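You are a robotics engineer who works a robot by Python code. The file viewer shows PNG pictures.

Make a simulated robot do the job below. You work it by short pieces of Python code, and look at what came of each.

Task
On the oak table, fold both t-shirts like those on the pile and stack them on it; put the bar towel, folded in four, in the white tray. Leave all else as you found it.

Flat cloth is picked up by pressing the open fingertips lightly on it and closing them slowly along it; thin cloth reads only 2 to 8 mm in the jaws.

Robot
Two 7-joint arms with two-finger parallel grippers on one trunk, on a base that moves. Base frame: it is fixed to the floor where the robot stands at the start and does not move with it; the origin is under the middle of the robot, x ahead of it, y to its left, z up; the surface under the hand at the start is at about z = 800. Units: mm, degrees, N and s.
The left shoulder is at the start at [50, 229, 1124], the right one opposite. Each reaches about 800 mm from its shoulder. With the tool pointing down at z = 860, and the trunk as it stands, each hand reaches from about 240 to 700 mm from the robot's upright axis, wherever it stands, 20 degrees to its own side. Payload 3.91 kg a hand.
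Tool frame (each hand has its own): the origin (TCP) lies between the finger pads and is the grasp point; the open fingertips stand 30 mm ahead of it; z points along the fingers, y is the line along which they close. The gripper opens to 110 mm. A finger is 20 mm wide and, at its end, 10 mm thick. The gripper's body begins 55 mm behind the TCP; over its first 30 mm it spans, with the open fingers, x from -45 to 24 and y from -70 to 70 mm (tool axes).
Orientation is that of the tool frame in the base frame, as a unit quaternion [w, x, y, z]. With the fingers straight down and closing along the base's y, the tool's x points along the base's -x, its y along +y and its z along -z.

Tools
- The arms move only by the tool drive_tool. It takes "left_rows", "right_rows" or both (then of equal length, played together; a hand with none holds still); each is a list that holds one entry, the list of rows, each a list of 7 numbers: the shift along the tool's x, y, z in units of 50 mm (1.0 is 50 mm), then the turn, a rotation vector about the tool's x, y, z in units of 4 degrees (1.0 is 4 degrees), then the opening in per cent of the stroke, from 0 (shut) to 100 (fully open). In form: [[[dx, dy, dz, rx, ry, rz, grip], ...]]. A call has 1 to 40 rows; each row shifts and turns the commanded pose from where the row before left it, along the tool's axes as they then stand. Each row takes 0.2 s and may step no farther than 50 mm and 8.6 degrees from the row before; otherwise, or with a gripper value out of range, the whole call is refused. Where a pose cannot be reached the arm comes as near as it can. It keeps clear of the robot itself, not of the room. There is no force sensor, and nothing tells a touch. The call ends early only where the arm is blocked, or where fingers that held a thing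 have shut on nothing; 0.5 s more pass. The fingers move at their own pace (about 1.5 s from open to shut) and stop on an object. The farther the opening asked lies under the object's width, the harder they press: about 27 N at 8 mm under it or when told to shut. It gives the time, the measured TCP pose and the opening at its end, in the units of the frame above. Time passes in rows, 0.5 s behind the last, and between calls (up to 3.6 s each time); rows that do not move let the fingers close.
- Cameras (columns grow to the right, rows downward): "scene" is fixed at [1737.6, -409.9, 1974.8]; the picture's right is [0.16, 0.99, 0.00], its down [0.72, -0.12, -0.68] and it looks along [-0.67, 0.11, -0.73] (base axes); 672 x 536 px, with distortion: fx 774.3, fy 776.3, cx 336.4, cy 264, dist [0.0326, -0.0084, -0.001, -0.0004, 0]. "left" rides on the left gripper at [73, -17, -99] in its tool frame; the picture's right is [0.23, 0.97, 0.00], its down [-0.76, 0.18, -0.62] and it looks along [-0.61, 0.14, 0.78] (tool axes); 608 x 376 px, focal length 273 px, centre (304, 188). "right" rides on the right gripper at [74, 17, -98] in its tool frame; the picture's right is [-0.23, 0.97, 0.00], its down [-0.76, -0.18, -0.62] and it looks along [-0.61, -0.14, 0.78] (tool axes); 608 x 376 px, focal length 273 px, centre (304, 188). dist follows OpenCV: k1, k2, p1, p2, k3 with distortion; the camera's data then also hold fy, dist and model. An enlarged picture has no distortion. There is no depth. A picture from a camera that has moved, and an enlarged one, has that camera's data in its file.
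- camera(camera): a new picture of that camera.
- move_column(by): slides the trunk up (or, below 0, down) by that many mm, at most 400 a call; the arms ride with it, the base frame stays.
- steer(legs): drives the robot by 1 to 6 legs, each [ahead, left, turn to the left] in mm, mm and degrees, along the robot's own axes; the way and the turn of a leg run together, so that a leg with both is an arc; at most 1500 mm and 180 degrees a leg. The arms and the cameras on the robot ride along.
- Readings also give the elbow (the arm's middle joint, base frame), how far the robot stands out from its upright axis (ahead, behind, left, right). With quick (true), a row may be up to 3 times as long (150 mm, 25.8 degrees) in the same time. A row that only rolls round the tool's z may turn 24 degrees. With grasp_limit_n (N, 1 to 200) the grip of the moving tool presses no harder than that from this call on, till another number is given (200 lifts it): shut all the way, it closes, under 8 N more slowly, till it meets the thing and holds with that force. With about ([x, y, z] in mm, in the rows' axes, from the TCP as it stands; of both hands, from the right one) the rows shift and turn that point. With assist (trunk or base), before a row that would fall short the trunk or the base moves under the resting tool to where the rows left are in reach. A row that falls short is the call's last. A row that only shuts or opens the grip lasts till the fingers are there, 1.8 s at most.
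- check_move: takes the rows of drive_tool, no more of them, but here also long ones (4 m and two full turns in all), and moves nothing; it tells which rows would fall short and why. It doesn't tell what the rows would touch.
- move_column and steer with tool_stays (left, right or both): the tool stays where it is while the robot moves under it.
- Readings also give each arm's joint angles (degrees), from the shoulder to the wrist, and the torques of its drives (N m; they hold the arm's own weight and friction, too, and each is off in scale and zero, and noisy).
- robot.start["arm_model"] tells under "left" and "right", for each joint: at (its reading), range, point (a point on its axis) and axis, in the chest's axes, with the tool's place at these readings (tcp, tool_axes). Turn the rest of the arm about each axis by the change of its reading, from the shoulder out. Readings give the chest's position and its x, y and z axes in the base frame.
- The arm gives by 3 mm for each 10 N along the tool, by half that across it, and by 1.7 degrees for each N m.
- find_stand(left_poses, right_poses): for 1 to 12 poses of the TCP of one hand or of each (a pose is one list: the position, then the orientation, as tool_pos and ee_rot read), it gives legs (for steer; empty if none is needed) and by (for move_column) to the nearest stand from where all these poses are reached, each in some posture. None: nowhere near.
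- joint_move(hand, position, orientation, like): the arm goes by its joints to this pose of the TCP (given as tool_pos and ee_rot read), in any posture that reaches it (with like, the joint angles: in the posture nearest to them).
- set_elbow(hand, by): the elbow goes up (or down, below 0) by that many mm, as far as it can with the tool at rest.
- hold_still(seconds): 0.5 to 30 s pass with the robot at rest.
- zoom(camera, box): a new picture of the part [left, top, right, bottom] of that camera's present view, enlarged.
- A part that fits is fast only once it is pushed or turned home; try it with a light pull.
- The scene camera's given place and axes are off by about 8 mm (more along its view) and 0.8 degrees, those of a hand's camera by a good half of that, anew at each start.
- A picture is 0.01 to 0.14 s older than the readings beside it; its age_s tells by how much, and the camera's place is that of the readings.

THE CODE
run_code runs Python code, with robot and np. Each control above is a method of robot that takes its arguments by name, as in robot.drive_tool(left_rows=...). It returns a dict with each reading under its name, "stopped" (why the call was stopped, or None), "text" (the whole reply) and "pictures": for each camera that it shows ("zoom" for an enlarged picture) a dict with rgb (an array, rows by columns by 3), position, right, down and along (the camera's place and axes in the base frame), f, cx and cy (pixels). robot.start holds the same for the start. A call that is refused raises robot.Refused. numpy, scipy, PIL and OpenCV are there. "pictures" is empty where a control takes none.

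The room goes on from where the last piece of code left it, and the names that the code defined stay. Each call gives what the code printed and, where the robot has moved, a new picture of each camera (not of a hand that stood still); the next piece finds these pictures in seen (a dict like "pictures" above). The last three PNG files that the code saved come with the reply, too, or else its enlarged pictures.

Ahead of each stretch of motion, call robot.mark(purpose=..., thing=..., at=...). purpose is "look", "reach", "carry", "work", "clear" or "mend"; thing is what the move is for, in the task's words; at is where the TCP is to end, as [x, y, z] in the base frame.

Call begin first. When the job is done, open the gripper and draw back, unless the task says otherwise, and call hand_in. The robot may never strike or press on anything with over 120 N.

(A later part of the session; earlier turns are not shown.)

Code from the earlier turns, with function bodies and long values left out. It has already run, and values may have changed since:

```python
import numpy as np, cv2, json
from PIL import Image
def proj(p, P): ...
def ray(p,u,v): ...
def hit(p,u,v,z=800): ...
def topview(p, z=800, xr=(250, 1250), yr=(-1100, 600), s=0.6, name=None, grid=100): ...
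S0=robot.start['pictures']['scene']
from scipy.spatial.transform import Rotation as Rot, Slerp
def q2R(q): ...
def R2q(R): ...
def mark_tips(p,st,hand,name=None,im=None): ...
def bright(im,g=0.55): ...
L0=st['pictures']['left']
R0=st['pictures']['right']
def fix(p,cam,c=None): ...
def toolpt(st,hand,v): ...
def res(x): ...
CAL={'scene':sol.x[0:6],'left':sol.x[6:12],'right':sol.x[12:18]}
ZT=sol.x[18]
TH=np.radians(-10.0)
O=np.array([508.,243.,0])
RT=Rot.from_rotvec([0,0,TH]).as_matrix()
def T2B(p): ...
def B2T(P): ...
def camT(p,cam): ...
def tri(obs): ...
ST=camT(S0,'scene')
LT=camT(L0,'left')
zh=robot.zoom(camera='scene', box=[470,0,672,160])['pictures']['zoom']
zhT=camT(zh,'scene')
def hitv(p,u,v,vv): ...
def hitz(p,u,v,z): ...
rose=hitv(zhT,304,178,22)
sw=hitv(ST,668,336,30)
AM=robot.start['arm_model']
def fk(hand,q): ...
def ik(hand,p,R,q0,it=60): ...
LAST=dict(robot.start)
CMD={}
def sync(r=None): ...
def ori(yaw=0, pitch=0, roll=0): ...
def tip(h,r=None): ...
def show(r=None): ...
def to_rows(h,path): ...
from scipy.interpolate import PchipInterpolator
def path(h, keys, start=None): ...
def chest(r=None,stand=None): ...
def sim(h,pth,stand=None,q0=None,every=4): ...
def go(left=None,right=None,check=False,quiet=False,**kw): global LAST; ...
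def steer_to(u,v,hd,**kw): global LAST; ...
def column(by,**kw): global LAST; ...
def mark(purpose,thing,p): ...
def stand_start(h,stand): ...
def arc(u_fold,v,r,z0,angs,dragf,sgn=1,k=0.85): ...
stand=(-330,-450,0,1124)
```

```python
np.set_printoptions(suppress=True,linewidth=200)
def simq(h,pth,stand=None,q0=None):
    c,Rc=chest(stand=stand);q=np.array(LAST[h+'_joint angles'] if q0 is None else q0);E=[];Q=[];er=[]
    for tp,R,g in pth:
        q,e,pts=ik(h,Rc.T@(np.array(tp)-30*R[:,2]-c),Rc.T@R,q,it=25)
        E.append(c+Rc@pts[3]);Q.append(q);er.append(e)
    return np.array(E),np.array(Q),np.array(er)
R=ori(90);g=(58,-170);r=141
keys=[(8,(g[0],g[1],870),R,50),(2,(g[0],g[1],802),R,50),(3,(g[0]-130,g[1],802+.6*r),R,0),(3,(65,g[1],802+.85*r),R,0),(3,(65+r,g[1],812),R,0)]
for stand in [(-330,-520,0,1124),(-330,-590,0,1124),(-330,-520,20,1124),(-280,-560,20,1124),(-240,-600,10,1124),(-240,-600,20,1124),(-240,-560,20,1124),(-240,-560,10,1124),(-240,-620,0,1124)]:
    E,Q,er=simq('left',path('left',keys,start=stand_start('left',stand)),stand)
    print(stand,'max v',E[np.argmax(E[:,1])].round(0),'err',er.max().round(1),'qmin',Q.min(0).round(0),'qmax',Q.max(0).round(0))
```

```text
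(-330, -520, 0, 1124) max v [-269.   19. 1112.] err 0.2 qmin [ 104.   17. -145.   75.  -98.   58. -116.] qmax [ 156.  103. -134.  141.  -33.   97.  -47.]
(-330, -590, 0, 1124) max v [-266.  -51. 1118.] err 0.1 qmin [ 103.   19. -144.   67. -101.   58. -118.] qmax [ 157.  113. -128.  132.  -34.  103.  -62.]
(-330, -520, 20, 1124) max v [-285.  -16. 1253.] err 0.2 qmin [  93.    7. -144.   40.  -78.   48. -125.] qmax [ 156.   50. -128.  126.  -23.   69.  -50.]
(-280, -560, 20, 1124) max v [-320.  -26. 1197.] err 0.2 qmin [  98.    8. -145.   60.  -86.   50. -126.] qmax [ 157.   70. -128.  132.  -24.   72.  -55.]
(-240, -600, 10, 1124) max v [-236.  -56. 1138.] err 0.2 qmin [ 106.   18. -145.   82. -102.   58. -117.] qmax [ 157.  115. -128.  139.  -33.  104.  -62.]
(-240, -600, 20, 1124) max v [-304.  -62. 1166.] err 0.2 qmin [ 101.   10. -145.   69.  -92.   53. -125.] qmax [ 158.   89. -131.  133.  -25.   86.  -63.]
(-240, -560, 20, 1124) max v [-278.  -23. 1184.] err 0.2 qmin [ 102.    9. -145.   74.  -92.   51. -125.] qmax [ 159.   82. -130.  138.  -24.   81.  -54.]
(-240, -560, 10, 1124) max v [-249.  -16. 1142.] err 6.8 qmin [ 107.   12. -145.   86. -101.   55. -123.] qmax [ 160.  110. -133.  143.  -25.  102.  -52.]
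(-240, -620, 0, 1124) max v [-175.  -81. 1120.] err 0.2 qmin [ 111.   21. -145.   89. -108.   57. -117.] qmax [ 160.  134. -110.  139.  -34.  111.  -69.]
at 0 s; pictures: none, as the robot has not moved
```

```python
def postures(h,tp,R,stand=None,n=40,seed=0):
    c,Rc=chest(stand=stand);rg=np.array(AM[h]['range']);rs=np.random.RandomState(seed);out=[]
    for _ in range(n):
        q0=np.array([rs.uniform(-20,130),rs.uniform(0,70),rs.uniform(-120,40),rs.uniform(40,120),rs.uniform(-160,20),rs.uniform(40,110),rs.uniform(-120,120)])
        q,e,pts=ik(h,Rc.T@(np.array(tp)-30*R[:,2]-c),Rc.T@R,q0,it=40)
        if e<1: out.append((c+Rc@pts[3],q))
    out.sort(key=lambda a:a[0][2]);return out
stand=(-340,-500,0,1250)
P=postures('left',(58,-170,880),ori(90),stand)
for e,q in P[::2]: print(e.round(0),q.round(0))
```

```text
[-141. -370.  996.] [  27.  -21.   40.  108.  144.  113. -137.]
[-211.  -46. 1050.] [  16.   48.  -21.  108. -129.  102.  -62.]
[-197.  -11. 1107.] [  28.   59.  -40.  108. -118.   90.  -55.]
[-193.   -6. 1121.] [  32.   61.  -46.  108. -116.   88.  -53.]
[-192.   -5. 1122.] [  33.   62.  -47.  108. -116.   87.  -53.]
[-187.   -0. 1137.] [  38.   64.  -54.  108. -114.   84.  -52.]
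[-178.    5. 1162.] [  49.   66.  -68.  108. -110.   79.  -50.]
[-173.    7. 1174.] [  55.   67.  -76.  108. -108.   77.  -49.]
[-169.    8. 1185.] [  60.   67.  -82.  108. -107.   75.  -48.]
[-167.    8. 1190.] [  63.   68.  -86.  108. -106.   74.  -48.]
[-160.    8. 1206.] [  72.   67.  -97.  108. -104.   70.  -47.]
[-155.    7. 1218.] [  79.   67. -105.  108. -103.   68.  -46.]
[-150.    5. 1228.] [  84.   66. -111.  108. -101.   65.  -46.]
[-148.    5. 1233.] [  86.   66. -114.  108. -101.   64.  -45.]
[-139.    0. 1250.] [  94.   64. -124.  108.  -98.   60.  -45.]
[-129.   -6. 1269.] [ 102.   61. -134.  108.   85.  -56.  136.]
[-122.  -12. 1281.] [ 106.   59. -140.  108.   87.  -53.  136.]
at 0 s; pictures: none, as the robot has not moved
```

```python
mark('reach','flat t-shirt',(58,-170,835))
r=steer_to(-340,-550,0,tool_stays='right')
r=column(140,tool_stays='both')
print(r['text'])
```

```text
t 8.4 stopped None | robot [-360. -565.] 0.4 chest z 1123.1 out [440.0, 300.0, 310.0, 430.0]
  left tip [ -11.7 -524.1 1042.3] err [0. 0. 0.] rot err 0.0 open 107.6 elbow [-182. -320. 1405.] q [158, 6, -137, 111, -22, 58, -128] tq [8.1, 2.12, 5.16, -5.16]
  right tip [  26.1 -632.9  949.3] err [0. 0. 0.] rot err 0.0 open 109.9 elbow [ -29. -932. 1123.] q [89, 30, -81, 112, -86, 97, -108] tq [8.89, -3.15, 5.36, 1.16]
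t 10.9 stopped None | robot [-360. -565.] 0.4 chest z 1261.2 out [440.0, 300.0, 300.0, 420.0]
  left tip [ -12.  -523.6 1041.6] err [0. 0. 0.] rot err 0.0 open 108.2 elbow [-120. -378. 1502.] q [144, -6, -145, 117, -29, 33, -123] tq [10.95, 3.19, 4.93, -4.39]
  right tip [  26.2 -632.4  949.5] err [0. 0. 0.] rot err 0.0 open 109.9 elbow [ -38. -933. 1196.] q [76, 30, -92, 110, -103, 84, -110] tq [8.72, -2.96, 4.9, 2.54]
time: 10.9
left_tool_pos: [405.3, -270.4, 1071.6]
left_ee_rot: [0.0, 0.08, 0.997, -0.002]
left_opening: 108.2
left_joint angles: [144.5, -5.6, -145.1, 117.0, -28.7, 33.4, -123.1]
left_joint torques: [10.95, 3.19, 4.93, -4.39, 0.46, -1.57, 0.12]
left_elbow: [324.1, -108.0, 1501.9]
right_tool_pos: [424.0, -385.4, 979.5]
right_ee_rot: [-0.001, -0.006, 1.0, 0.017]
right_opening: 109.9
right_joint angles: [76.5, 30.2, -92.0, 110.2, -103.3, 84.0, -109.6]
right_joint torques: [8.72, -2.96, 4.9, 2.54, 0.72, -0.77, 0.25]
right_elbow: [309.0, -668.8, 1195.8]
trunk travel left (down, up): [-483.0, 20.0]
robot x, y, heading: [55.8, -250.9, -9.6]
stands out: [440.0, 300.0, 300.0, 420.0]
chest position: [54.6, -253.0, 1261.2]
chest axes: [[0.9862, -0.1653, 0.0], [0.1653, 0.9862, 0.0], [0.0, 0.0, 1.0]]
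at 11 s; pictures: scene, right, left
```

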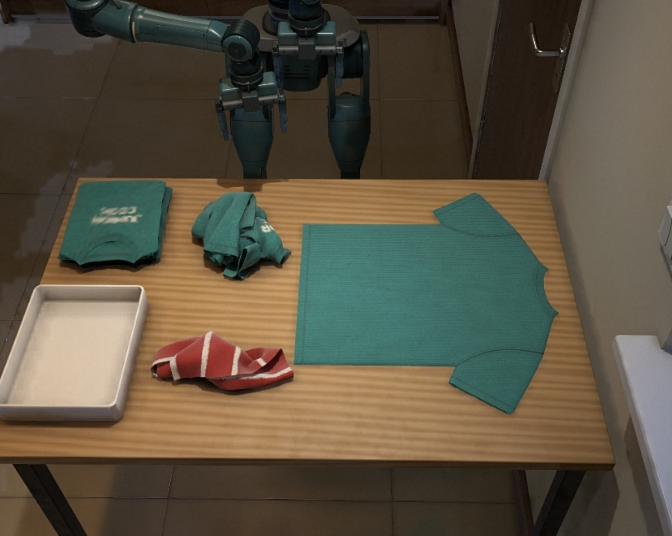

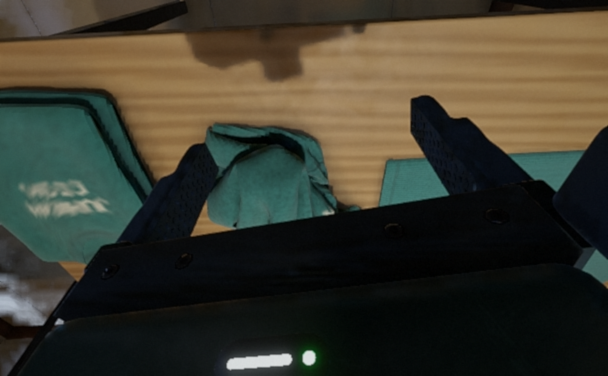

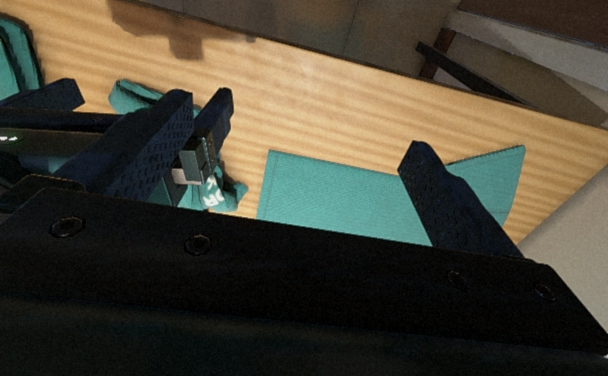

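```python
z=robot.zoom(camera='scene', box=[200,0,370,140])['pictures']['zoom'];Image.fromarray(bright(z['rgb'])).save('a.png')
stand=None
q0=np.array(LAST['left_joint angles'])
def jsim(h,q1,q0=None,stand=None,n=10):
    c,Rc=chest(stand=stand);q0=np.array(LAST[h+'_joint angles'] if q0 is None else q0)
    for s in np.linspace(0,1,n+1):
        t,R,pts,_=fk(h,q0+(q1-q0)*s)
        print(round(s,1),'tip',(c+Rc@(t+30*R[:,2])).round(0),'z',(Rc@R[:,2]).round(2),'wrist',(c+Rc@pts[5]).round(0),'elbow',(c+Rc@pts[3]).round(0))
c,Rc=chest()
R=ori(90)
for seed in ([10,20,0,105,-160,110,-80],[10,30,-10,105,-145,108,-75]):
    q1,e,pts=ik('left',Rc.T@(np.array([58,-170,890])-30*R[:,2]-c),Rc.T@R,seed);print(q1.round(0),e,(c+Rc@pts[3]).round(0))
jsim('left',q1)
```

```text
[  15.   33.    1.   97. -146.  111.  -87.] 0.03809166937123802 [-228. -167. 1016.]
[  15.   38.   -3.   97. -140.  109.  -83.] 0.0012932745362534742 [-231. -148. 1029.]
0.0 tip [ -11. -524. 1042.] z [ 0. -0. -1.] wrist [ -12. -523. 1262.] elbow [-120. -378. 1502.]
0.1 tip [ -69. -581. 1028.] z [-0.17 -0.07 -0.98] wrist [ -33. -567. 1244.] elbow [ -72. -358. 1457.]
0.2 tip [-104. -630. 1040.] z [-0.26 -0.16 -0.95] wrist [ -47. -595. 1249.] elbow [ -35. -337. 1402.]
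0.3 tip [-108. -668. 1066.] z [-0.29 -0.29 -0.91] wrist [ -44. -604. 1266.] elbow [ -13. -315. 1341.]
0.4 tip [ -79. -688. 1094.] z [-0.26 -0.44 -0.86] wrist [ -22. -592. 1284.] elbow [  -6. -292. 1276.]
0.5 tip [ -23. -681. 1111.] z [-0.17 -0.56 -0.81] wrist [  15. -557. 1289.] elbow [ -14. -268. 1213.]
0.6 tip [  48. -639. 1103.] z [-0.03 -0.62 -0.78] wrist [  55. -502. 1276.] elbow [ -37. -243. 1154.]
0.7 tip [ 111. -558. 1065.] z [ 0.11 -0.58 -0.81] wrist [  87. -431. 1243.] elbow [ -73. -219. 1103.]
0.8 tip [ 142. -444. 1004.] z [ 0.19 -0.44 -0.88] wrist [ 101. -348. 1198.] elbow [-120. -194. 1064.]
0.9 tip [ 126. -309.  938.] z [ 0.16 -0.23 -0.96] wrist [  91. -259. 1150.] elbow [-174. -171. 1039.]
1.0 tip [  58. -170.  890.] z [ 0.  0. -1.] wrist [  58. -170. 1110.] elbow [-231. -148. 1029.]
at 11 s; pictures: a.png
```

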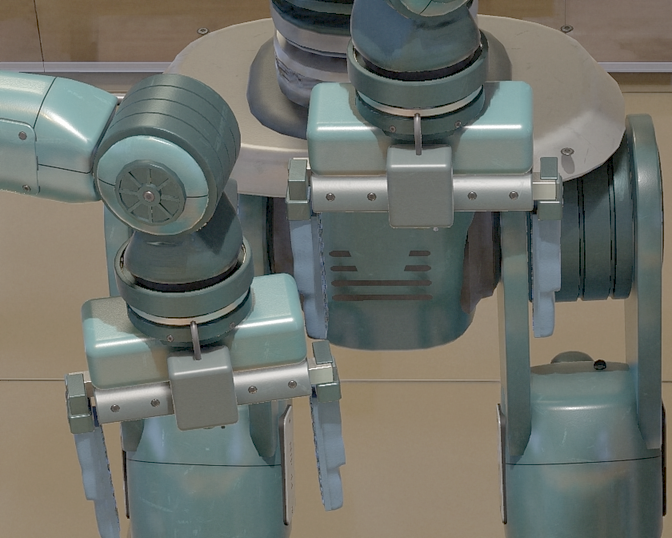

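```python
def spheres(h,q,c,Rc,g=110):
    t,R,pts,_=fk(h,q);S=[]
    for s in np.linspace(0.2,1,6): S.append([*(pts[1]+(pts[3]-pts[1])*s),55])
    for s in np.linspace(0.15,1,7): S.append([*(pts[3]+(pts[5]-pts[3])*s),46])
    for z in (-160,-135): S.append([*(t+R@[0,0,z]),40])
    for y in (-38,0,38):
        S.append([*(t+R@[0,y,-98]),27]);S.append([*(t+R@[0,y,-72]),24])
    S.append([*(t+R@[-28,0,-72]),20])
    for y in (-25,25):
        S.append([*(t+R@[75,y,-108]),25]);S.append([*(t+R@[45,y,-112]),18])
    for s in (-1,1):
        for z in (-65,-40,-15,5,22): S.append([*(t+R@[0,s*(g/2+7),z]),12 if z<0 else 9])
    S=np.array(S);S[:,:3]=c+S[:,:3]@Rc.T;return S
def vet(left=None,right=None,stand=None,q0=None,verbose=False):
    c,Rc=chest(stand=stand);n=len(left if left is not None else right)
    q={h:np.array(LAST[h+'_joint angles'] if q0 is None else q0[h]) for h in ('left','right')}
    out=[];rg=np.array(AM['left']['range'])
    for i in range(n):
        S={};er=[];mg=[]
        for h,pth in (('left',left),('right',right)):
            g=CMD[h][2];e=0
            if pth is not None:
                tp,R,g=pth[i];q[h],e,_=ik(h,Rc.T@(np.array(tp)-30*R[:,2]-c),Rc.T@R,q[h],it=25)
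            S[h]=spheres(h,q[h],c,Rc,g);er.append(e);mg.append(np.minimum(q[h]-rg[:,0],rg[:,1]-q[h]).min())
        A,B=S['left'],S['right']
        dd=(np.linalg.norm(A[:,None,:3]-B[None,:,:3],axis=2)-A[:,None,3]-B[None,:,3]).min()
        al=np.vstack([A,B]);wall=(20-al[:,1]-al[:,3]).min()
        hp=np.array([[u,-30,1010] for u in (-176,-215,-255,-293)]+[[620,-35,1035],[700,-35,1035]])
        hd=(np.linalg.norm(al[:,None,:3]-hp[None],axis=2)-al[:,None,3]-12).min()
        body=np.vstack([A[:-10],B[:-10]]);m=body[:,0]>-body[:,3]
        tb=(body[m,2]-body[m,3]-802).min() if m.any() else 999
        out.append([er[0],er[1],dd,wall,hd,tb,mg[0],mg[1]])
        if verbose: print(i,np.round(out[-1]),A[5,:3].round(0),B[5,:3].round(0),q['left'].round(0),q['right'].round(0))
    o=np.array(out)
    print('ik err L/R',o[:,:2].max(0).round(1),'| clear hands %.0f@%d wall %.0f@%d handle/sill %.0f table %.0f | joint margin'%(o[:,2].min(),o[:,2].argmin(),o[:,3].min(),o[:,3].argmin(),o[:,4].min(),o[:,5].min()),o[:,6:].min(0).round(0))
    print('  end q',q['left'].round(0),q['right'].round(0),'elbows',A[5,:3].round(0),B[5,:3].round(0))
    return q
pl=path('left',[(2,(-5,-460,1040),ori(-5),100),(9,(55,-340,885),ori(65),50)])
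q=vet(left=pl,verbose=True);go(left=pl,check=True)
```

```text
0 [  0.   0.  17. 291. 360. 224.   2.  31.] [-107. -326. 1494.] [ -37. -932. 1196.] [ 142.    4. -145.  120.  -42.   36. -119.] [  76.   30.  -92.  110. -103.   84. -110.]
1 [  0.   0.  42. 247. 352. 224.   2.  31.] [-101. -282. 1482.] [ -37. -932. 1196.] [ 139.   12. -145.  122.  -52.   40. -119.] [  76.   30.  -92.  110. -103.   84. -110.]
2 [  0.   0.  61. 216. 346. 224.   2.  31.] [ -99. -251. 1469.] [ -37. -932. 1196.] [ 137.   18. -145.  123.  -58.   43. -110.] [  76.   30.  -92.  110. -103.   84. -110.]
3 [  0.   0.  83. 188. 339. 224.   2.  31.] [ -97. -223. 1453.] [ -37. -932. 1196.] [ 135.   23. -145.  123.  -64.   46. -102.] [  76.   30.  -92.  110. -103.   84. -110.]
4 [  0.   0. 105. 164. 333. 224.   3.  31.] [ -95. -199. 1434.] [ -37. -932. 1196.] [ 132.   28. -144.  122.  -69.   48.  -94.] [  76.   30.  -92.  110. -103.   84. -110.]
5 [  0.   0. 126. 145. 328. 224.   3.  31.] [ -93. -180. 1415.] [ -37. -932. 1196.] [ 128.   32. -144.  121.  -73.   49.  -87.] [  76.   30.  -92.  110. -103.   84. -110.]
6 [  0.   0. 127. 130. 321. 224.   3.  31.] [ -91. -165. 1395.] [ -37. -932. 1196.] [ 125.   35. -144.  120.  -77.   50.  -80.] [  76.   30.  -92.  110. -103.   84. -110.]
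7 [  0.   0. 124. 122. 310. 224.   3.  31.] [ -87. -157. 1376.] [ -37. -932. 1196.] [ 120.   37. -144.  117.  -81.   50.  -74.] [  76.   30.  -92.  110. -103.   84. -110.]
8 [  0.   0. 120. 118. 298. 217.   3.  31.] [ -82. -153. 1357.] [ -37. -932. 1196.] [ 116.   38. -144.  114.  -84.   49.  -67.] [  76.   30.  -92.  110. -103.   84. -110.]
9 [  0.   0. 120. 123. 292. 190.   2.  31.] [ -72. -158. 1341.] [ -37. -932. 1196.] [ 112.   37. -145.  111.  -85.   46.  -60.] [  76.   30.  -92.  110. -103.   84. -110.]
10 [  0.   0. 121. 131. 283. 161.   2.  31.] [ -61. -166. 1321.] [ -37. -932. 1196.] [ 107.   35. -145.  106.  -87.   44.  -53.] [  76.   30.  -92.  110. -103.   84. -110.]
ik err L/R [0. 0.] | clear hands 17@0 wall 118@8 handle/sill 283 table 161 | joint margin [ 2. 31.]
  end q [ 107.   35. -145.  106.  -87.   44.  -53.] [  76.   30.  -92.  110. -103.   84. -110.] elbows [ -61. -166. 1321.] [ -37. -932. 1196.]
max step 35.5 mm 7.8 deg
every row is in reach
at 11 s; pictures: scene
```

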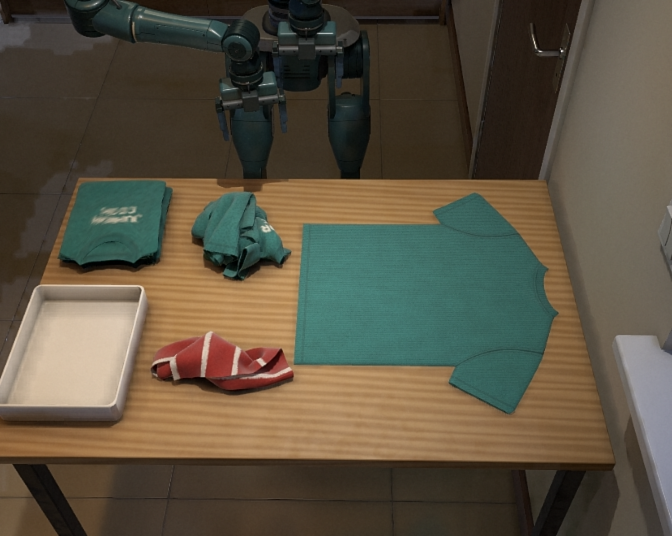

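```python
mark('reach','flat t-shirt',(58,-170,835))
r=go(left=pl)
Lmid=robot.camera(camera='left')['pictures']['left']
def elbow(h,by):
    global LAST
    r=robot.set_elbow(hand=h,by=by);LAST=r;show();return r
r=elbow('left',-330);print(r['text'][:200])
```

```text
t 13.6 stopped None | robot [-360. -565.] 0.4 chest z 1262.7 out [480.0, 300.0, 500.0, 420.0]
  left tip [  57.5 -344.9  885. ] err [ 2.5 -4.9  0. ] rot err 0.1 open 49.9 elbow [ -71. -144. 1287.] q [99, 41, -133, 105, -93, 53, -53] tq [13.0, -0.2, 4.73, 1.24]
  right tip [  25.  -630.2  950.8] err [-1.2  2.3  1.3] rot err 1.6 open 109.9 elbow [ -34. -925. 1198.] q [77, 29, -92, 110, -103, 85, -108] tq [8.29, -0.03, 4.15, 0.87]
t 16.6 stopped None | robot [-360. -565.] 0.4 chest z 1262.9 out [480.0, 300.0, 420.0, 420.0]
  left tip [  57.1 -344.7  885.3] err [ 2.1 -4.7  0.3] rot err 0.4 open 49.9 elbow [-196. -218. 1001.] q [20, 24, -22, 105, -148, 113, -86] tq [9.59, 3.11, 3.0, 5.32]
  right tip [  24.9 -630.   950.8] err [-1.2  2.5  1.3] rot err 1.6 open 109.9 elbow [ -34. -925. 1196.] q [76, 29, -92, 110, -104, 86, -109] tq [8.61, 0.13, 4.11, 1.15]
time: 16.6
left_tool_pos: [504.4, -106.2, 915.3]
left_ee_rot: [-0.002, -0.462, 0.887, -0.003]
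left_opening: 49.9
left_joint angles: [20.5, 23.9, -22.4, 105.4, -147.7, 113.3, -86.3]
left_joint torques:
at 17 s; pictures: scene, right, left
```

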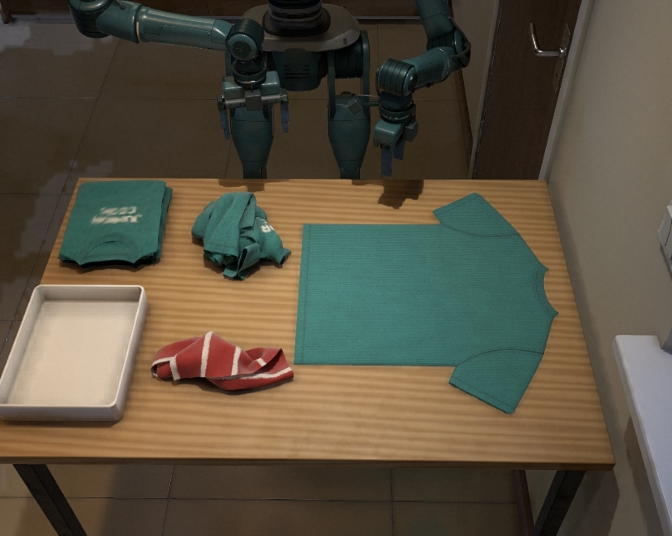

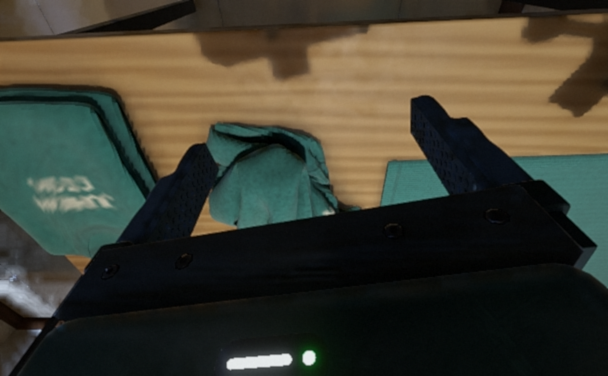

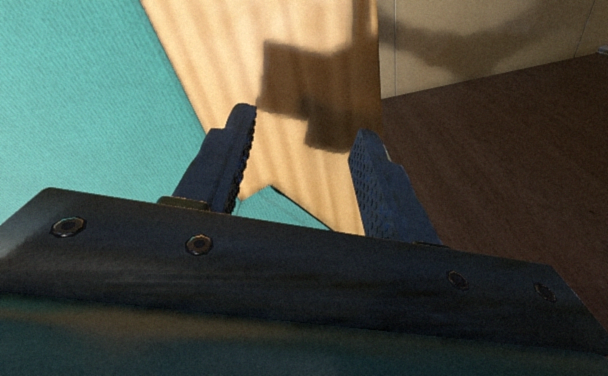

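```python
sync()
pl=path('left',[(8,(58,-190,860),ori(85),50),(5,(58,-170,835),ori(90),50)])
pr=path('right',[(8,(110,-530,930),ori(-55),60),(5,(152,-515,835),ori(-90),50)])
vet(pl,pr)
r=go(pl,pr)
```

```text
ik err L/R [0.1 0. ] | clear hands 123@0 wall 127@9 handle/sill 66 table 111 | joint margin [ 3. 17.]
  end q [  12.   34.   -4.   91. -145.  101.  -87.] [  65.   -6.  -88.   46. -112.   76.  -36.] elbows [-240. -164. 1016.] [ -32. -740. 1133.]
t 19.8 stopped None | robot [-360. -565.] 0.4 chest z 1263.6 out [570.0, 300.0, 530.0, 300.0]
  left tip [  59.2 -170.   836. ] err [1.2 0.  1. ] rot err 0.3 open 49.9 elbow [-235. -108. 1069.] q [17, 49, -23, 91, -129, 90, -75] tq [8.8, 8.13, 5.12, 4.05]
  right tip [ 151.2 -514.7  834.9] err [-0.8  0.3 -0.1] rot err 0.5 open 49.3 elbow [ -32. -740. 1135.] q [65, -6, -88, 46, -112, 76, -35] tq [10.33, -1.24, 2.74, 1.74]
at 20 s; pictures: scene, right, left
```

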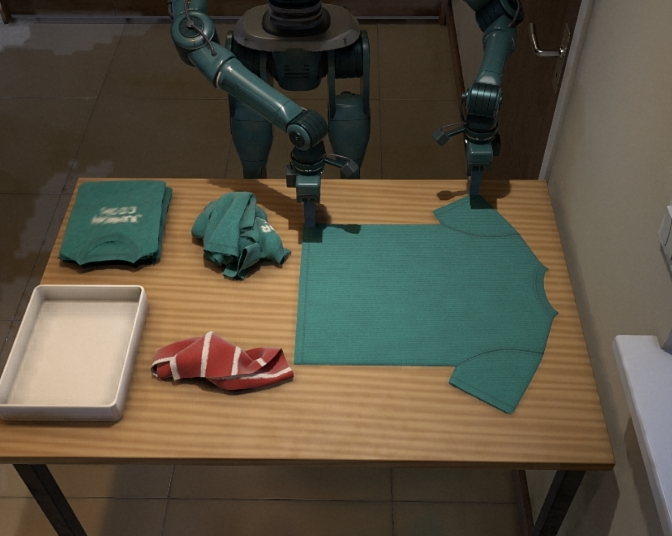

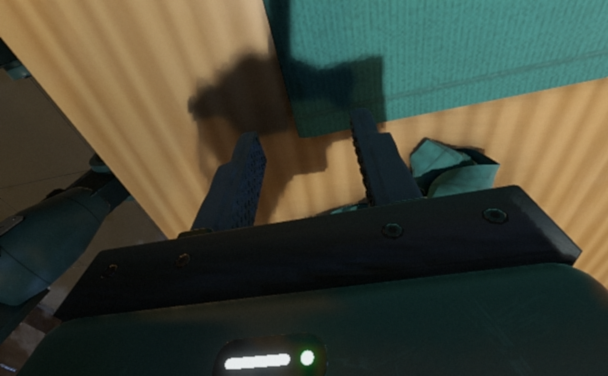

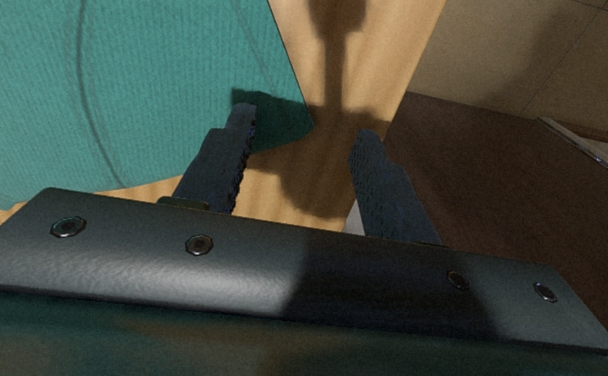

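```python
Lh=seen['left'];Rh=seen['right'];S1=seen['scene'];st1=dict(LAST)
print('sleeve',hit(camT(Lh,'left'),311,128,806),hit(camT(Lh,'left'),314,122,806),'hem',hit(camT(Rh,'right'),299,137,805))
c0=np.zeros(6)
def camT0(p):
    return camT(p,'none')
CAL['none']=np.zeros(6)
print('raw sleeve',hit(camT0(Lh),311,128,806),'hem',hit(camT0(Rh),299,137,805))
print('table edge L',hit(camT(Lh,'left'),445,3,802),hit(camT(Lh,'left'),385,140,802),'R',hit(camT(Rh,'right'),3,42,802),hit(camT(Rh,'right'),170,228,802))
zA=robot.zoom(camera='scene', box=[215,0,395,185])['pictures']['zoom'];Image.fromarray(bright(zA['rgb'])).save('a.png')
zB=robot.zoom(camera='scene', box=[420,125,532,215])['pictures']['zoom'];Image.fromarray(mark_tips(fix(zB,'scene'),LAST,'left',None,bright(zB['rgb'],.7))).save('b.png')
zC=robot.zoom(camera='scene', box=[265,155,377,245])['pictures']['zoom'];Image.fromarray(mark_tips(fix(zC,'scene'),LAST,'right',None,bright(zC['rgb'],.7))).save('c.png')
print(zA['rgb'].shape)
```

```text
sleeve [  53.23584605 -158.75405674  806.        ] [  52.42088428 -163.03159657  806.        ] hem [ 142.87167394 -530.05986424  805.        ]
raw sleeve [  53.63685146 -166.469396    806.        ] hem [ 146.16009907 -521.43249211  805.        ]
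table edge L [   5.31991788 -235.32285448  802.        ] [   3.10505035 -159.14979404  802.        ] R [  -0.1963966 -439.3428484  802.       ] [   9.04228969 -594.27414386  802.        ]
(538, 672, 3)
at 20 s; pictures: a.png, b.png, c.png
```

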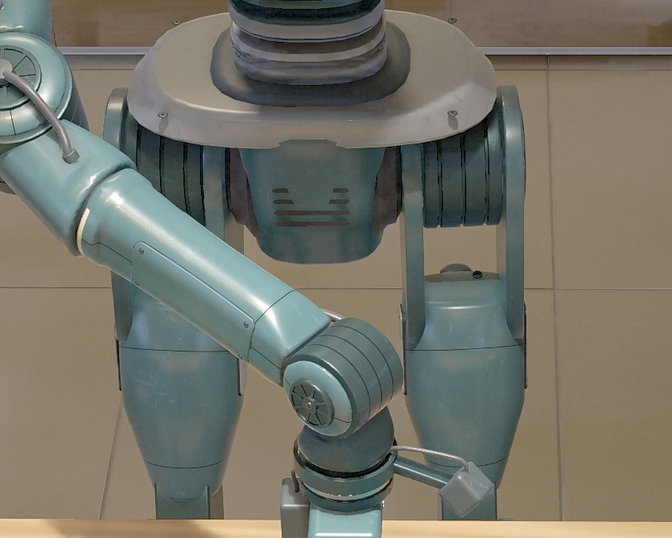

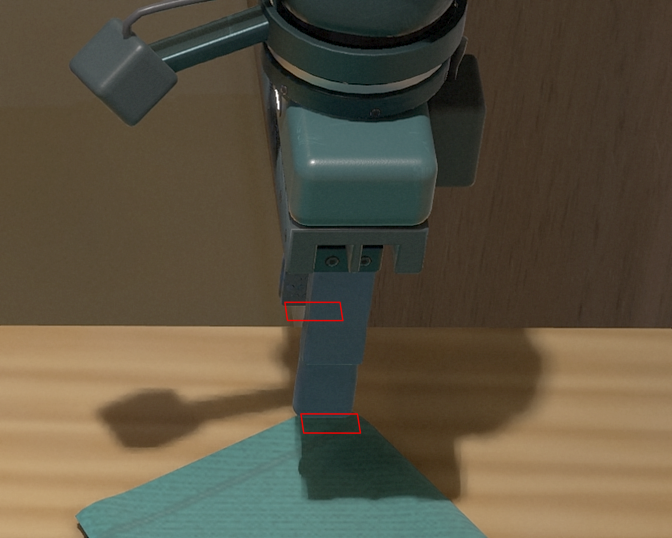

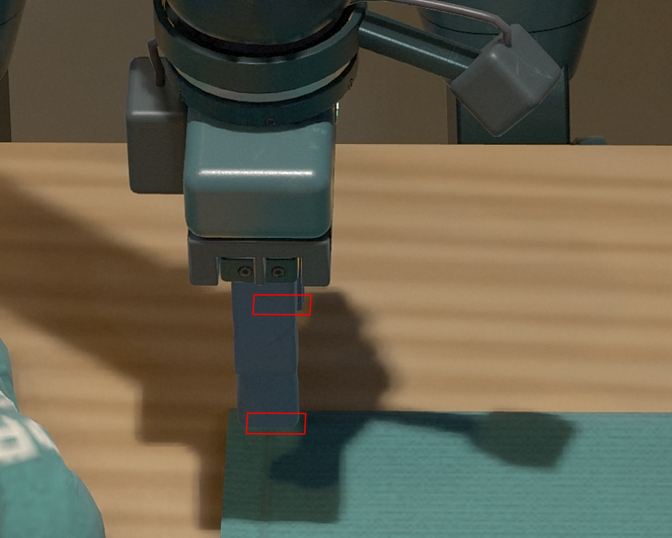

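```python
pl=path('left',[(3,(66,-170,812),None,None),(3,(66,-170,801),None,None)])
pr=path('right',[(3,(154,-513,812),None,None),(3,(154,-513,801),None,None)])
r=go(pl,pr)
```

```text
t 21.5 stopped None | robot [-360. -565.] 0.4 chest z 1263.8 out [570.0, 300.0, 510.0, 300.0]
  left tip [  66.8 -169.9  802.7] err [0.8 0.1 1.7] rot err 0.3 open 49.9 elbow [-228. -122. 1056.] q [18, 45, -24, 84, -132, 86, -78] tq [8.29, 7.92, 4.48, 4.32]
  right tip [ 153.8 -512.9  802.6] err [-0.2  0.1  1.6] rot err 0.6 open 49.0 elbow [ -43. -715. 1124.] q [62, -11, -89, 35, -112, 72, -40] tq [8.96, -1.81, 1.82, 1.56]
at 21 s; pictures: scene, right, left
```

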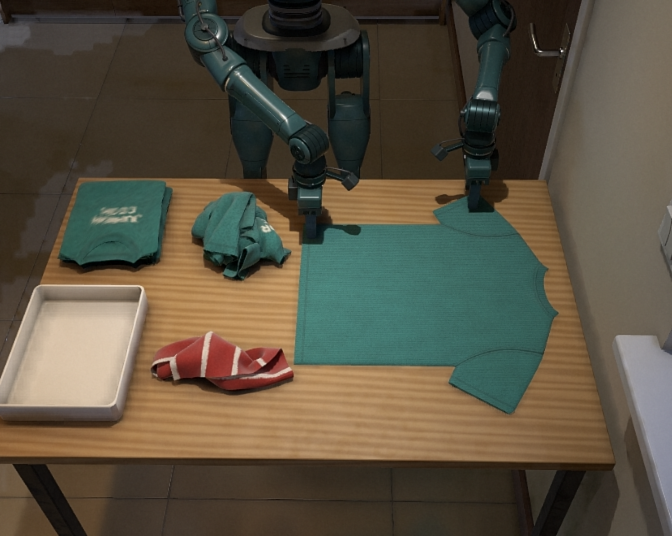

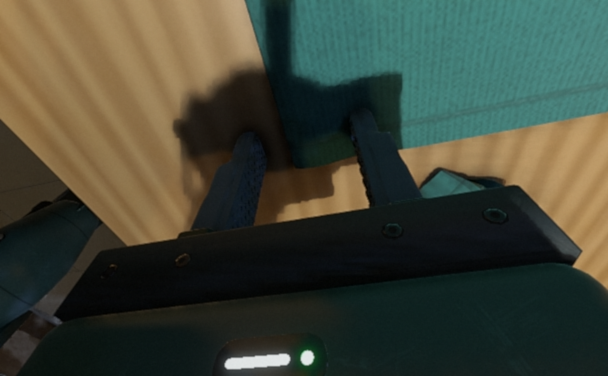

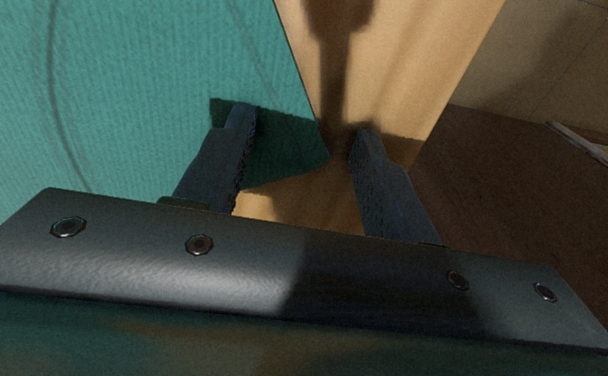

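```python
def closing(h,to=None,n=6):
    return [(n,to,None,14),(1,None,None,0),(2,None,None,0)]
pl=path('left',[(2,(66,-170,799),None,None)]+closing('left'))
pr=path('right',[(2,(154,-513,799.5),None,None)]+closing('right'))
r=go(pl,pr)
```

```text
t 29.8 stopped None | robot [-360. -565.] 0.4 chest z 1263.7 out [570.0, 300.0, 510.0, 300.0]
  left tip [  67.6 -170.4  802.4] err [ 1.6 -0.4  3.4] rot err 0.7 open 4.6 elbow [-229. -123. 1056.] q [18, 45, -24, 84, -132, 86, -78] tq [7.41, 7.42, 3.75, 3.55]
  right tip [ 155.5 -511.8  802.8] err [1.5 1.2 3.3] rot err 0.5 open 4.6 elbow [ -44. -713. 1124.] q [62, -11, -89, 34, -112, 71, -41] tq [7.45, -1.98, 1.56, 1.19]
at 30 s; pictures: scene, right, left
```

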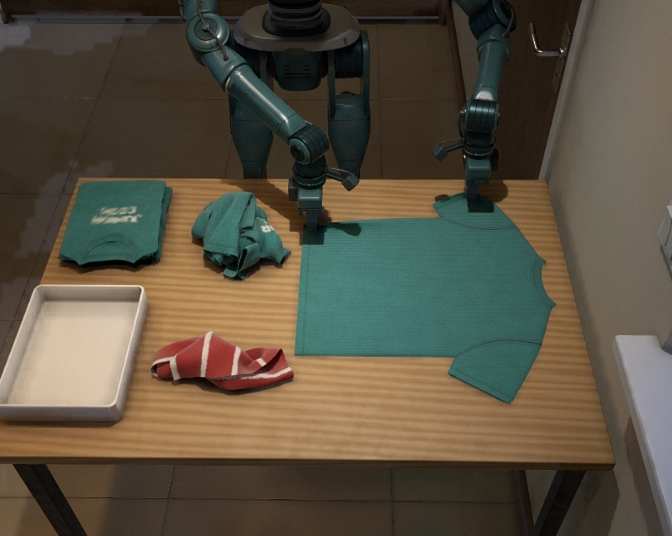

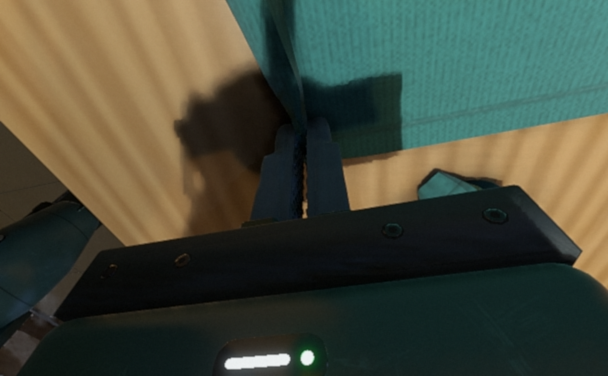

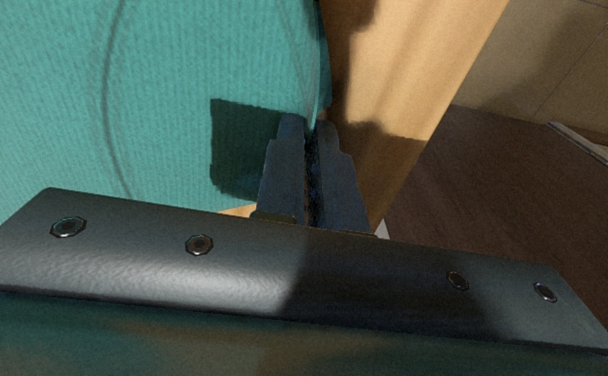

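```python
ik0=ik
def ik(hand,p,R,q0,it=60):
    q,e,pts=ik0(hand,p,R,q0,it)
    rg=np.array(AM[hand]['range']);mg=0.11*(rg[:,1]-rg[:,0])
    for _ in range(4):
        over=np.maximum(q-(rg[:,1]-mg),0)-np.maximum((rg[:,0]+mg)-q,0)
        if np.abs(over).max()<0.5 or e>2:break
        t,Rt,pts,ax=fk(hand,q);J=np.vstack([np.cross(ax,t-pts).T,200*ax.T])
        n=np.linalg.svd(J)[2][-1];act=over!=0
        s=-(n@over)/((n[act]**2).sum()+0.03);s=np.clip(s,-4,4)
        q2,e2,pts2=ik0(hand,p,R,q+s*n,10)
        if e2>2:break
        q,e,pts=q2,e2,pts2
    return q,e,pts
def rv(deg,R): return Rot.from_euler('y',-deg,degrees=True).as_matrix()@R   # lean about V: >0 fingers point away from the robot (+U)
def ru(deg,R): return Rot.from_euler('x',deg,degrees=True).as_matrix()@R    # lean about U: >0 fingers point to the left (+V)
print(rv(30,ori(90))[:,2],ru(30,ori(90))[:,2])
for RL in (ori(90),rv(15,ori(90)),ru(12,rv(15,ori(90)))):
    pl=path('left',[(3,(58,-170,825),None,None),(8,(-66,-170,855),RL,None)])
    pr=path('right',[(3,(142,-513,815),None,None),(8,(10,-513,826),None,None)])
    vet(pl,pr)
```

```text
[ 0.5        0.        -0.8660254] [ 0.         0.5       -0.8660254]
ik err L/R [0.2 0.1] | clear hands 146@3 wall 7@10 handle/sill 31 table 82 | joint margin [27. 13.]
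  end q [ -15.   74.  -13.  117. -118.   73.  -60.] [  60.    5.  -95.   84. -119.   80.   -7.] elbows [-321.  -42. 1171.] [ -41. -803. 1107.]
ik err L/R [0.2 0.1] | clear hands 146@2 wall 2@9 handle/sill 30 table 82 | joint margin [20. 13.]
  end q [ -44.   69.   11.  124. -132.   58.  -57.] [  60.    5.  -95.   84. -119.   80.   -7.] elbows [-375.  -47. 1175.] [ -41. -803. 1107.]
ik err L/R [0.2 0.1] | clear hands 127@10 wall -5@10 handle/sill 31 table 82 | joint margin [16. 13.]
  end q [  25.   86.  -71.  128. -147.   60.  -29.] [  60.    5.  -95.   84. -119.   80.   -7.] elbows [-292.  -30. 1229.] [ -41. -803. 1107.]
at 30 s; pictures: none, as the robot has not moved
```

```python
def q_at(stand,n=5,poses=None,q0=None,from_stand=None):
    c,Rc=chest();s0=np.array([c[0],c[1],np.degrees(np.arctan2(Rc[1,0],Rc[0,0])),c[2]]) if from_stand is None else np.array(from_stand,float);q={}
    for h in ('left','right'):
        q[h]=np.array(LAST[h+'_joint angles'] if q0 is None else q0[h])
        tp,R=(tip(h),CMD[h][1]) if poses is None else poses[h][:2]
        for s in np.linspace(0,1,n+1)[1:]:
            c,Rc=chest(stand=s0+(np.array(stand)-s0)*s);q[h],e,_=ik(h,Rc.T@(np.array(tp)-30*R[:,2]-c),Rc.T@R,q[h])
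    return q
def foldkeys(uf,v,r,z0,angs,n,sgn=1,k=.85,Rs=None):
    return [(n,(uf-sgn*r*np.cos(np.radians(a)),v,z0+k*r*np.sin(np.radians(a))),None if Rs is None else Rs[i],None) for i,a in enumerate(angs)]
for stand in [(-360,-615,0,1263),(-380,-615,0,1263),(-360,-600,8,1263)]:
    q=q_at(stand)
    pl=path('left',[(3,(58,-170,825),None,None),(8,(-66,-170,855),None,None)]+foldkeys(58,-170,138,808,[60,90,120,150,178],3))
    pr=path('right',[(3,(142,-513,815),None,None),(8,(10,-513,826),None,None)]+foldkeys(58,-513,46,808,[60,90,120,150,178],3))
    vet(pl,pr,stand=stand,q0=q)
```

```text
ik err L/R [0.2 7. ] | clear hands 146@6 wall 42@11 handle/sill 66 table 82 | joint margin [25.  1.]
  end q [  54.   34.  -47.   33. -123.   76.  -98.] [  61.  -13.  -90.   45. -116.   75.  -29.] elbows [ -87. -227. 1117.] [ -50. -756. 1116.]
ik err L/R [ 1.7 17.9] | clear hands 146@6 wall 49@11 handle/sill 67 table 84 | joint margin [6. 1.]
  end q [  64.   23.  -50.    8. -121.   69. -109.] [  62.  -17.  -90.   35. -113.   73.  -35.] elbows [ -64. -277. 1146.] [ -73. -736. 1125.]
ik err L/R [4.9 0.2] | clear hands 145@25 wall 46@10 handle/sill 50 table 82 | joint margin [ 8. 20.]
  end q [  65.   15.  -60.   10. -117.   69. -105.] [  62.    3.  -92.   62. -114.   75.  -19.] elbows [ -74. -263. 1144.] [  -8. -778. 1117.]
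at 30 s; pictures: none, as the robot has not moved
```

```python
mark('work','flat t-shirt',(196,-170,838))
pl=path('left',[(4,(45,-170,830),None,None)])
pr=path('right',[(4,(128,-513,817),None,None)])
r=go(pl,pr)
c0=dict(CMD)
r=steer_to(-350,-622,2,tool_stays='both')
pl=path('left',[(8,(-66,-170,855),ori(90),None)])
pr=path('right',[(8,(10,-513,826),ori(-90),None)])
vet(pl,pr)
```

```text
t 31.1 stopped None | robot [-360. -565.] 0.4 chest z 1263.6 out [550.0, 300.0, 530.0, 300.0]
  left tip [  46.2 -169.7  830.8] err [1.2 0.3 0.8] rot err 0.6 open 4.3 elbow [-248. -104. 1070.] q [14, 50, -22, 93, -129, 89, -74] tq [8.58, 8.97, 5.32, 4.39]
  right tip [ 128.5 -512.7  817.4] err [0.5 0.3 0.4] rot err 0.4 open 4.6 elbow [ -35. -750. 1123.] q [63, -4, -90, 51, -113, 75, -31] tq [9.81, -2.16, 3.1, 1.38]
t 33.1 stopped None | robot [-350. -622.] 2.0 chest z 1262.8 out [540.0, 300.0, 540.0, 300.0]
  left tip [  45.3 -168.3  831.1] err [0. 0. 0.] rot err 0.0 open 4.3 elbow [-254. -146. 1081.] q [14, 53, -19, 88, -126, 86, -82] tq [8.71, 9.71, 5.27, 4.03]
  right tip [ 127.  -511.1  816.7] err [0. 0. 0.] rot err 0.0 open 4.6 elbow [ -31. -752. 1125.] q [62, -13, -90, 42, -113, 74, -30] tq [9.62, -2.01, 2.56, 1.86]
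ik err L/R [0. 0.] | clear hands 145@0 wall 67@7 handle/sill 66 table 94 | joint margin [29. 12.]
  end q [ -25.   70.    3.  111. -116.   75.  -73.] [  57.   -3.  -92.   77. -122.   82.   -5.] elbows [-346. -102. 1159.] [ -33. -806. 1096.]
at 33 s; pictures: scene, right, left
```

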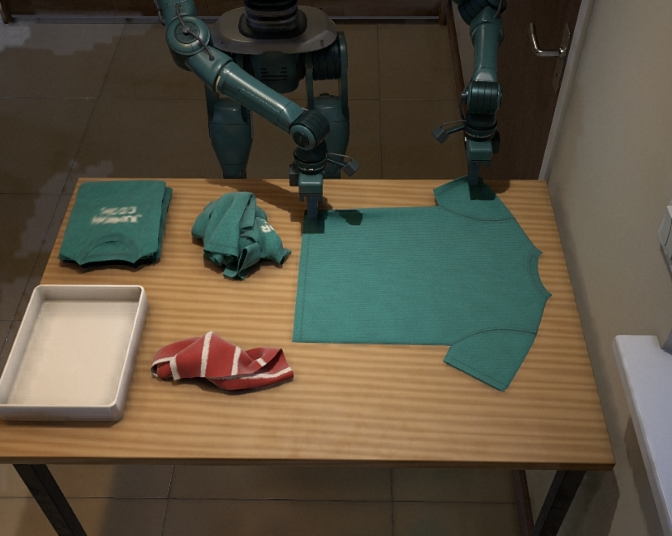

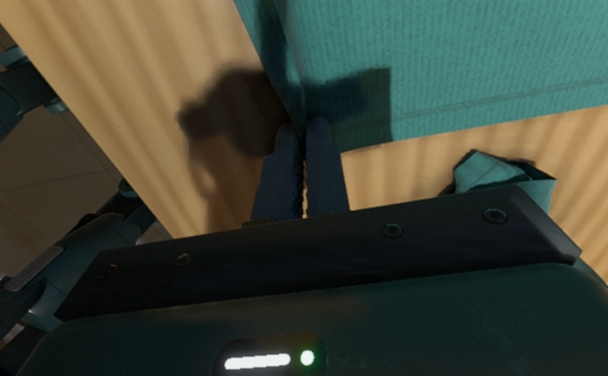

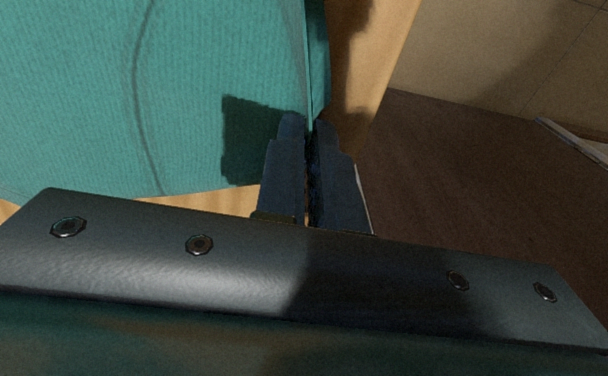

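```python
r=go(pl,pr)
def scene(): return camT(robot.camera(camera='scene')['pictures']['scene'],'scene')
def zoomT(box,cam='scene'): return camT(robot.zoom(camera=cam,box=[int(b) for b in box])['pictures']['zoom'],cam)
def view(ur,vr,z=804,s=1.6,name='top.png',grid=50,g=0.8,tiles=2):
    # sharp top view of a part of the table from enlarged scene pictures
    out=None;us=np.linspace(ur[0],ur[1],tiles+1);vs=np.linspace(vr[0],vr[1],tiles+1);acc=None
    for i in range(tiles):
        for j in range(tiles):
            uv=proj(ST,[[u,v,z] for u in us[i:i+2] for v in vs[j:j+2]])
            b=[max(0,uv[:,0].min()-4),max(0,uv[:,1].min()-4),min(672,uv[:,0].max()+4),min(536,uv[:,1].max()+4)]
            p=zoomT(b);im=topview(p,z=z,xr=ur,yr=vr,s=s,grid=0).astype(float)
            q=dict(p);q['rgb']=np.zeros_like(p['rgb']);q['rgb'][3:-3,3:-3]=255
            m=topview(q,z=z,xr=ur,yr=vr,s=s,grid=0)[...,:1]>250
            if out is None: out=im*m;acc=m
            else:
                ov=(acc&m)[...,0]
                if ov.sum()>50: im=im*(out[ov].mean(0)/np.maximum(im[ov].mean(0),1))
                out=np.where(m&~acc,im,out);acc=acc|m
    im=bright(np.clip(out,0,255),g);H,W=im.shape[:2];ov=im.copy()
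    us=range(int(np.ceil(ur[0]/grid))*grid,int(ur[1])+1,grid);vs=range(int(np.ceil(vr[0]/grid))*grid,int(vr[1])+1,grid)
    for x in us: cv2.line(ov,(0,int((ur[1]-x)*s)),(W,int((ur[1]-x)*s)),(255,255,255),1)
    for y in vs: cv2.line(ov,(int((vr[1]-y)*s),0),(int((vr[1]-y)*s),H),(255,255,255),1)
    im=cv2.addWeighted(ov,0.25,im,0.75,0)
    for x in us: cv2.putText(im,str(x),(2,int((ur[1]-x)*s)-2),cv2.FONT_HERSHEY_SIMPLEX,0.45,(255,255,0),1,cv2.LINE_AA)
    for y in vs: cv2.putText(im,str(y),(int((vr[1]-y)*s)+2,12),cv2.FONT_HERSHEY_SIMPLEX,0.45,(255,255,0),1,cv2.LINE_AA)
    Image.fromarray(im).save(name)
view((-100,480),(-620,20))
```

```text
t 35.4 stopped None | robot [-350. -622.] 2.0 chest z 1262.6 out [420.0, 300.0, 590.0, 300.0]
  left tip [ -65.8 -171.3  855.2] err [ 0.2 -1.3  0.2] rot err 0.4 open 4.3 elbow [-348. -103. 1157.] q [-26, 70, 3, 111, -117, 76, -72] tq [4.8, 10.04, 5.06, 2.85]
  right tip [  10.  -513.9  825.5] err [-0.  -0.9 -0.5] rot err 0.2 open 4.6 elbow [ -27. -807. 1105.] q [60, -2, -95, 78, -119, 80, -4] tq [8.2, -2.13, 3.79, 1.93]
at 36 s; pictures: scene, right, left, top.png
```

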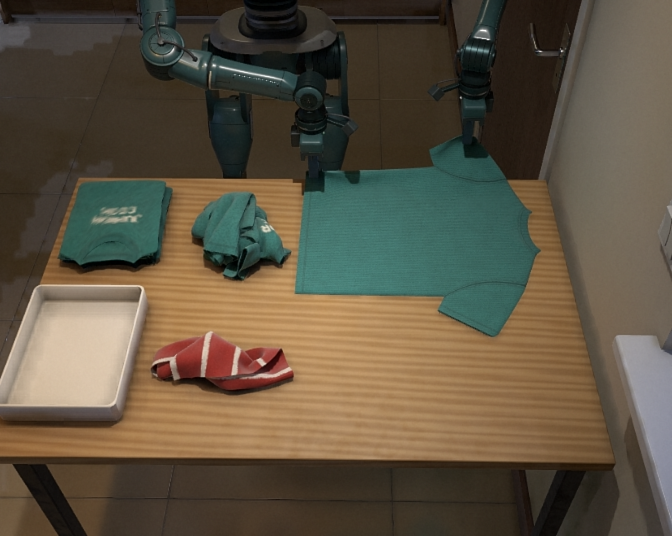

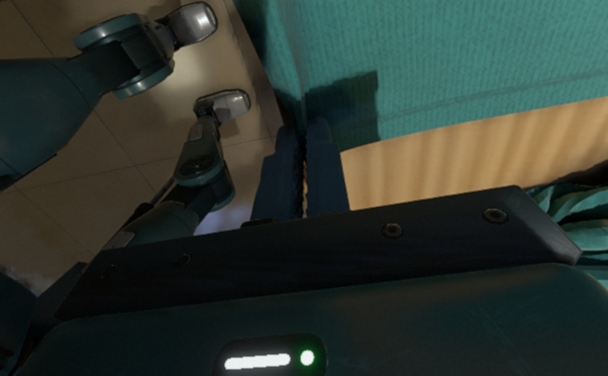

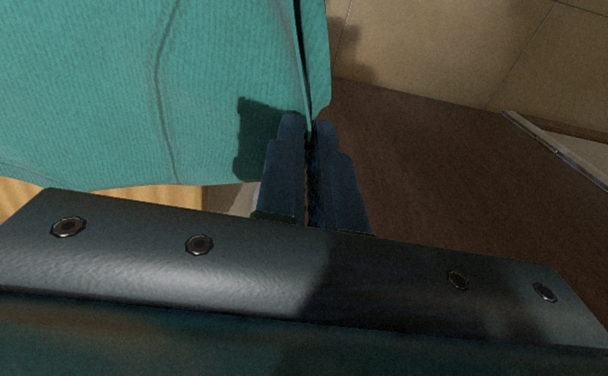

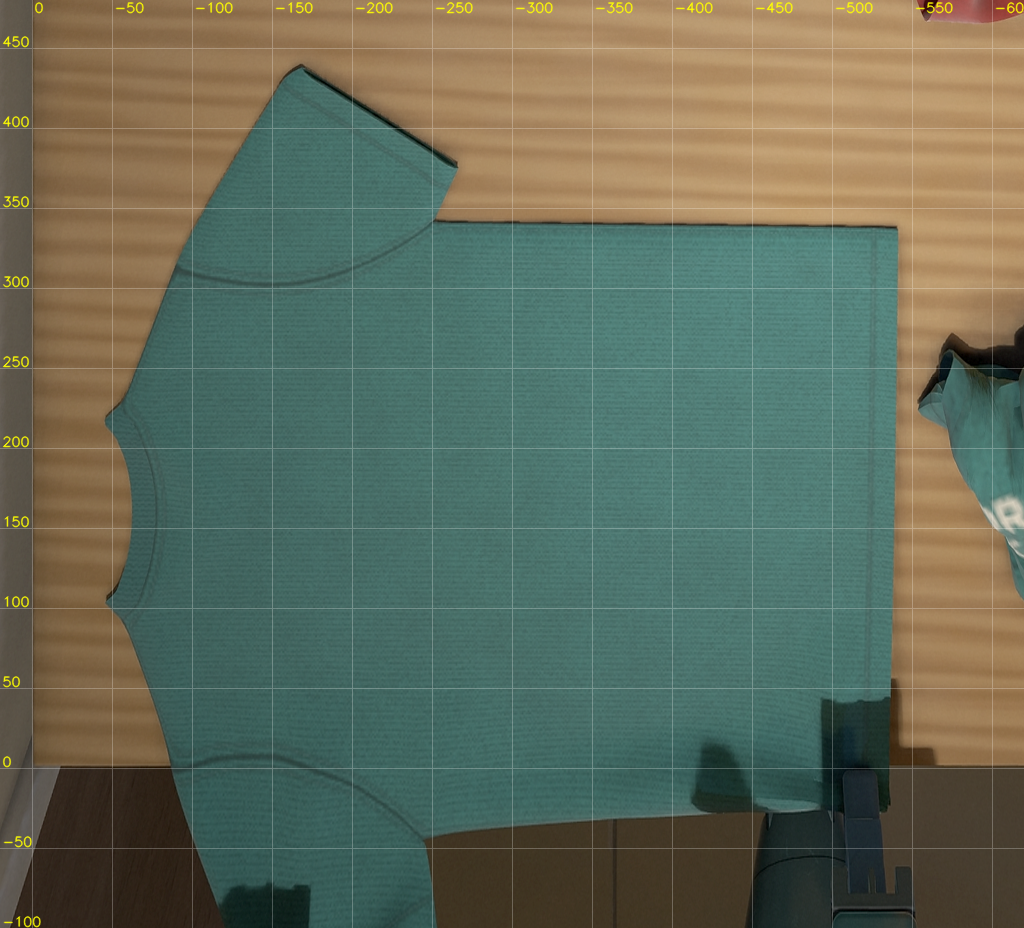

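```python
RL=ori(90);RR=ori(-90)
pl=path('left',foldkeys(70,-172,136,808,[55,90,120,150,177],3,Rs=[RL,RL,ru(4,RL),ru(9,RL),ru(13,RL)]))
pr=path('right',foldkeys(61,-515,43,812,[55,90,120,150,177],3,k=.75))
q=vet(pl,pr);go(pl,pr,check=True)
r=go(pl,pr)
view((-20,480),(-620,20))
```

```text
ik err L/R [0.2 0.2] | clear hands 123@14 wall 65@0 handle/sill 87 table 87 | joint margin [25. 14.]
  end q [  57.   31.  -62.   38. -128.   74.  -86.] [  61.   -9.  -90.   52. -116.   76.  -24.] elbows [ -80. -237. 1121.] [ -30. -772. 1114.]
max step 28.4 mm 1.7 deg
every row is in reach
t 39.3 stopped None | robot [-350. -622.] 2.0 chest z 1262.7 out [630.0, 300.0, 460.0, 300.0]
  left tip [ 205.4 -172.1  814.9] err [-0.4 -0.1  0.8] rot err 0.3 open 4.3 elbow [ -86. -249. 1101.] q [52, 28, -43, 38, -143, 78, -89] tq [14.59, 4.64, 3.15, 4.23]
  right tip [ 103.9 -515.1  814. ] err [ 0.  -0.1  0.3] rot err 0.4 open 4.6 elbow [ -27. -774. 1119.] q [62, -9, -92, 52, -114, 75, -23] tq [9.13, -1.78, 2.77, 1.65]
at 39 s; pictures: scene, right, left, top.png
```

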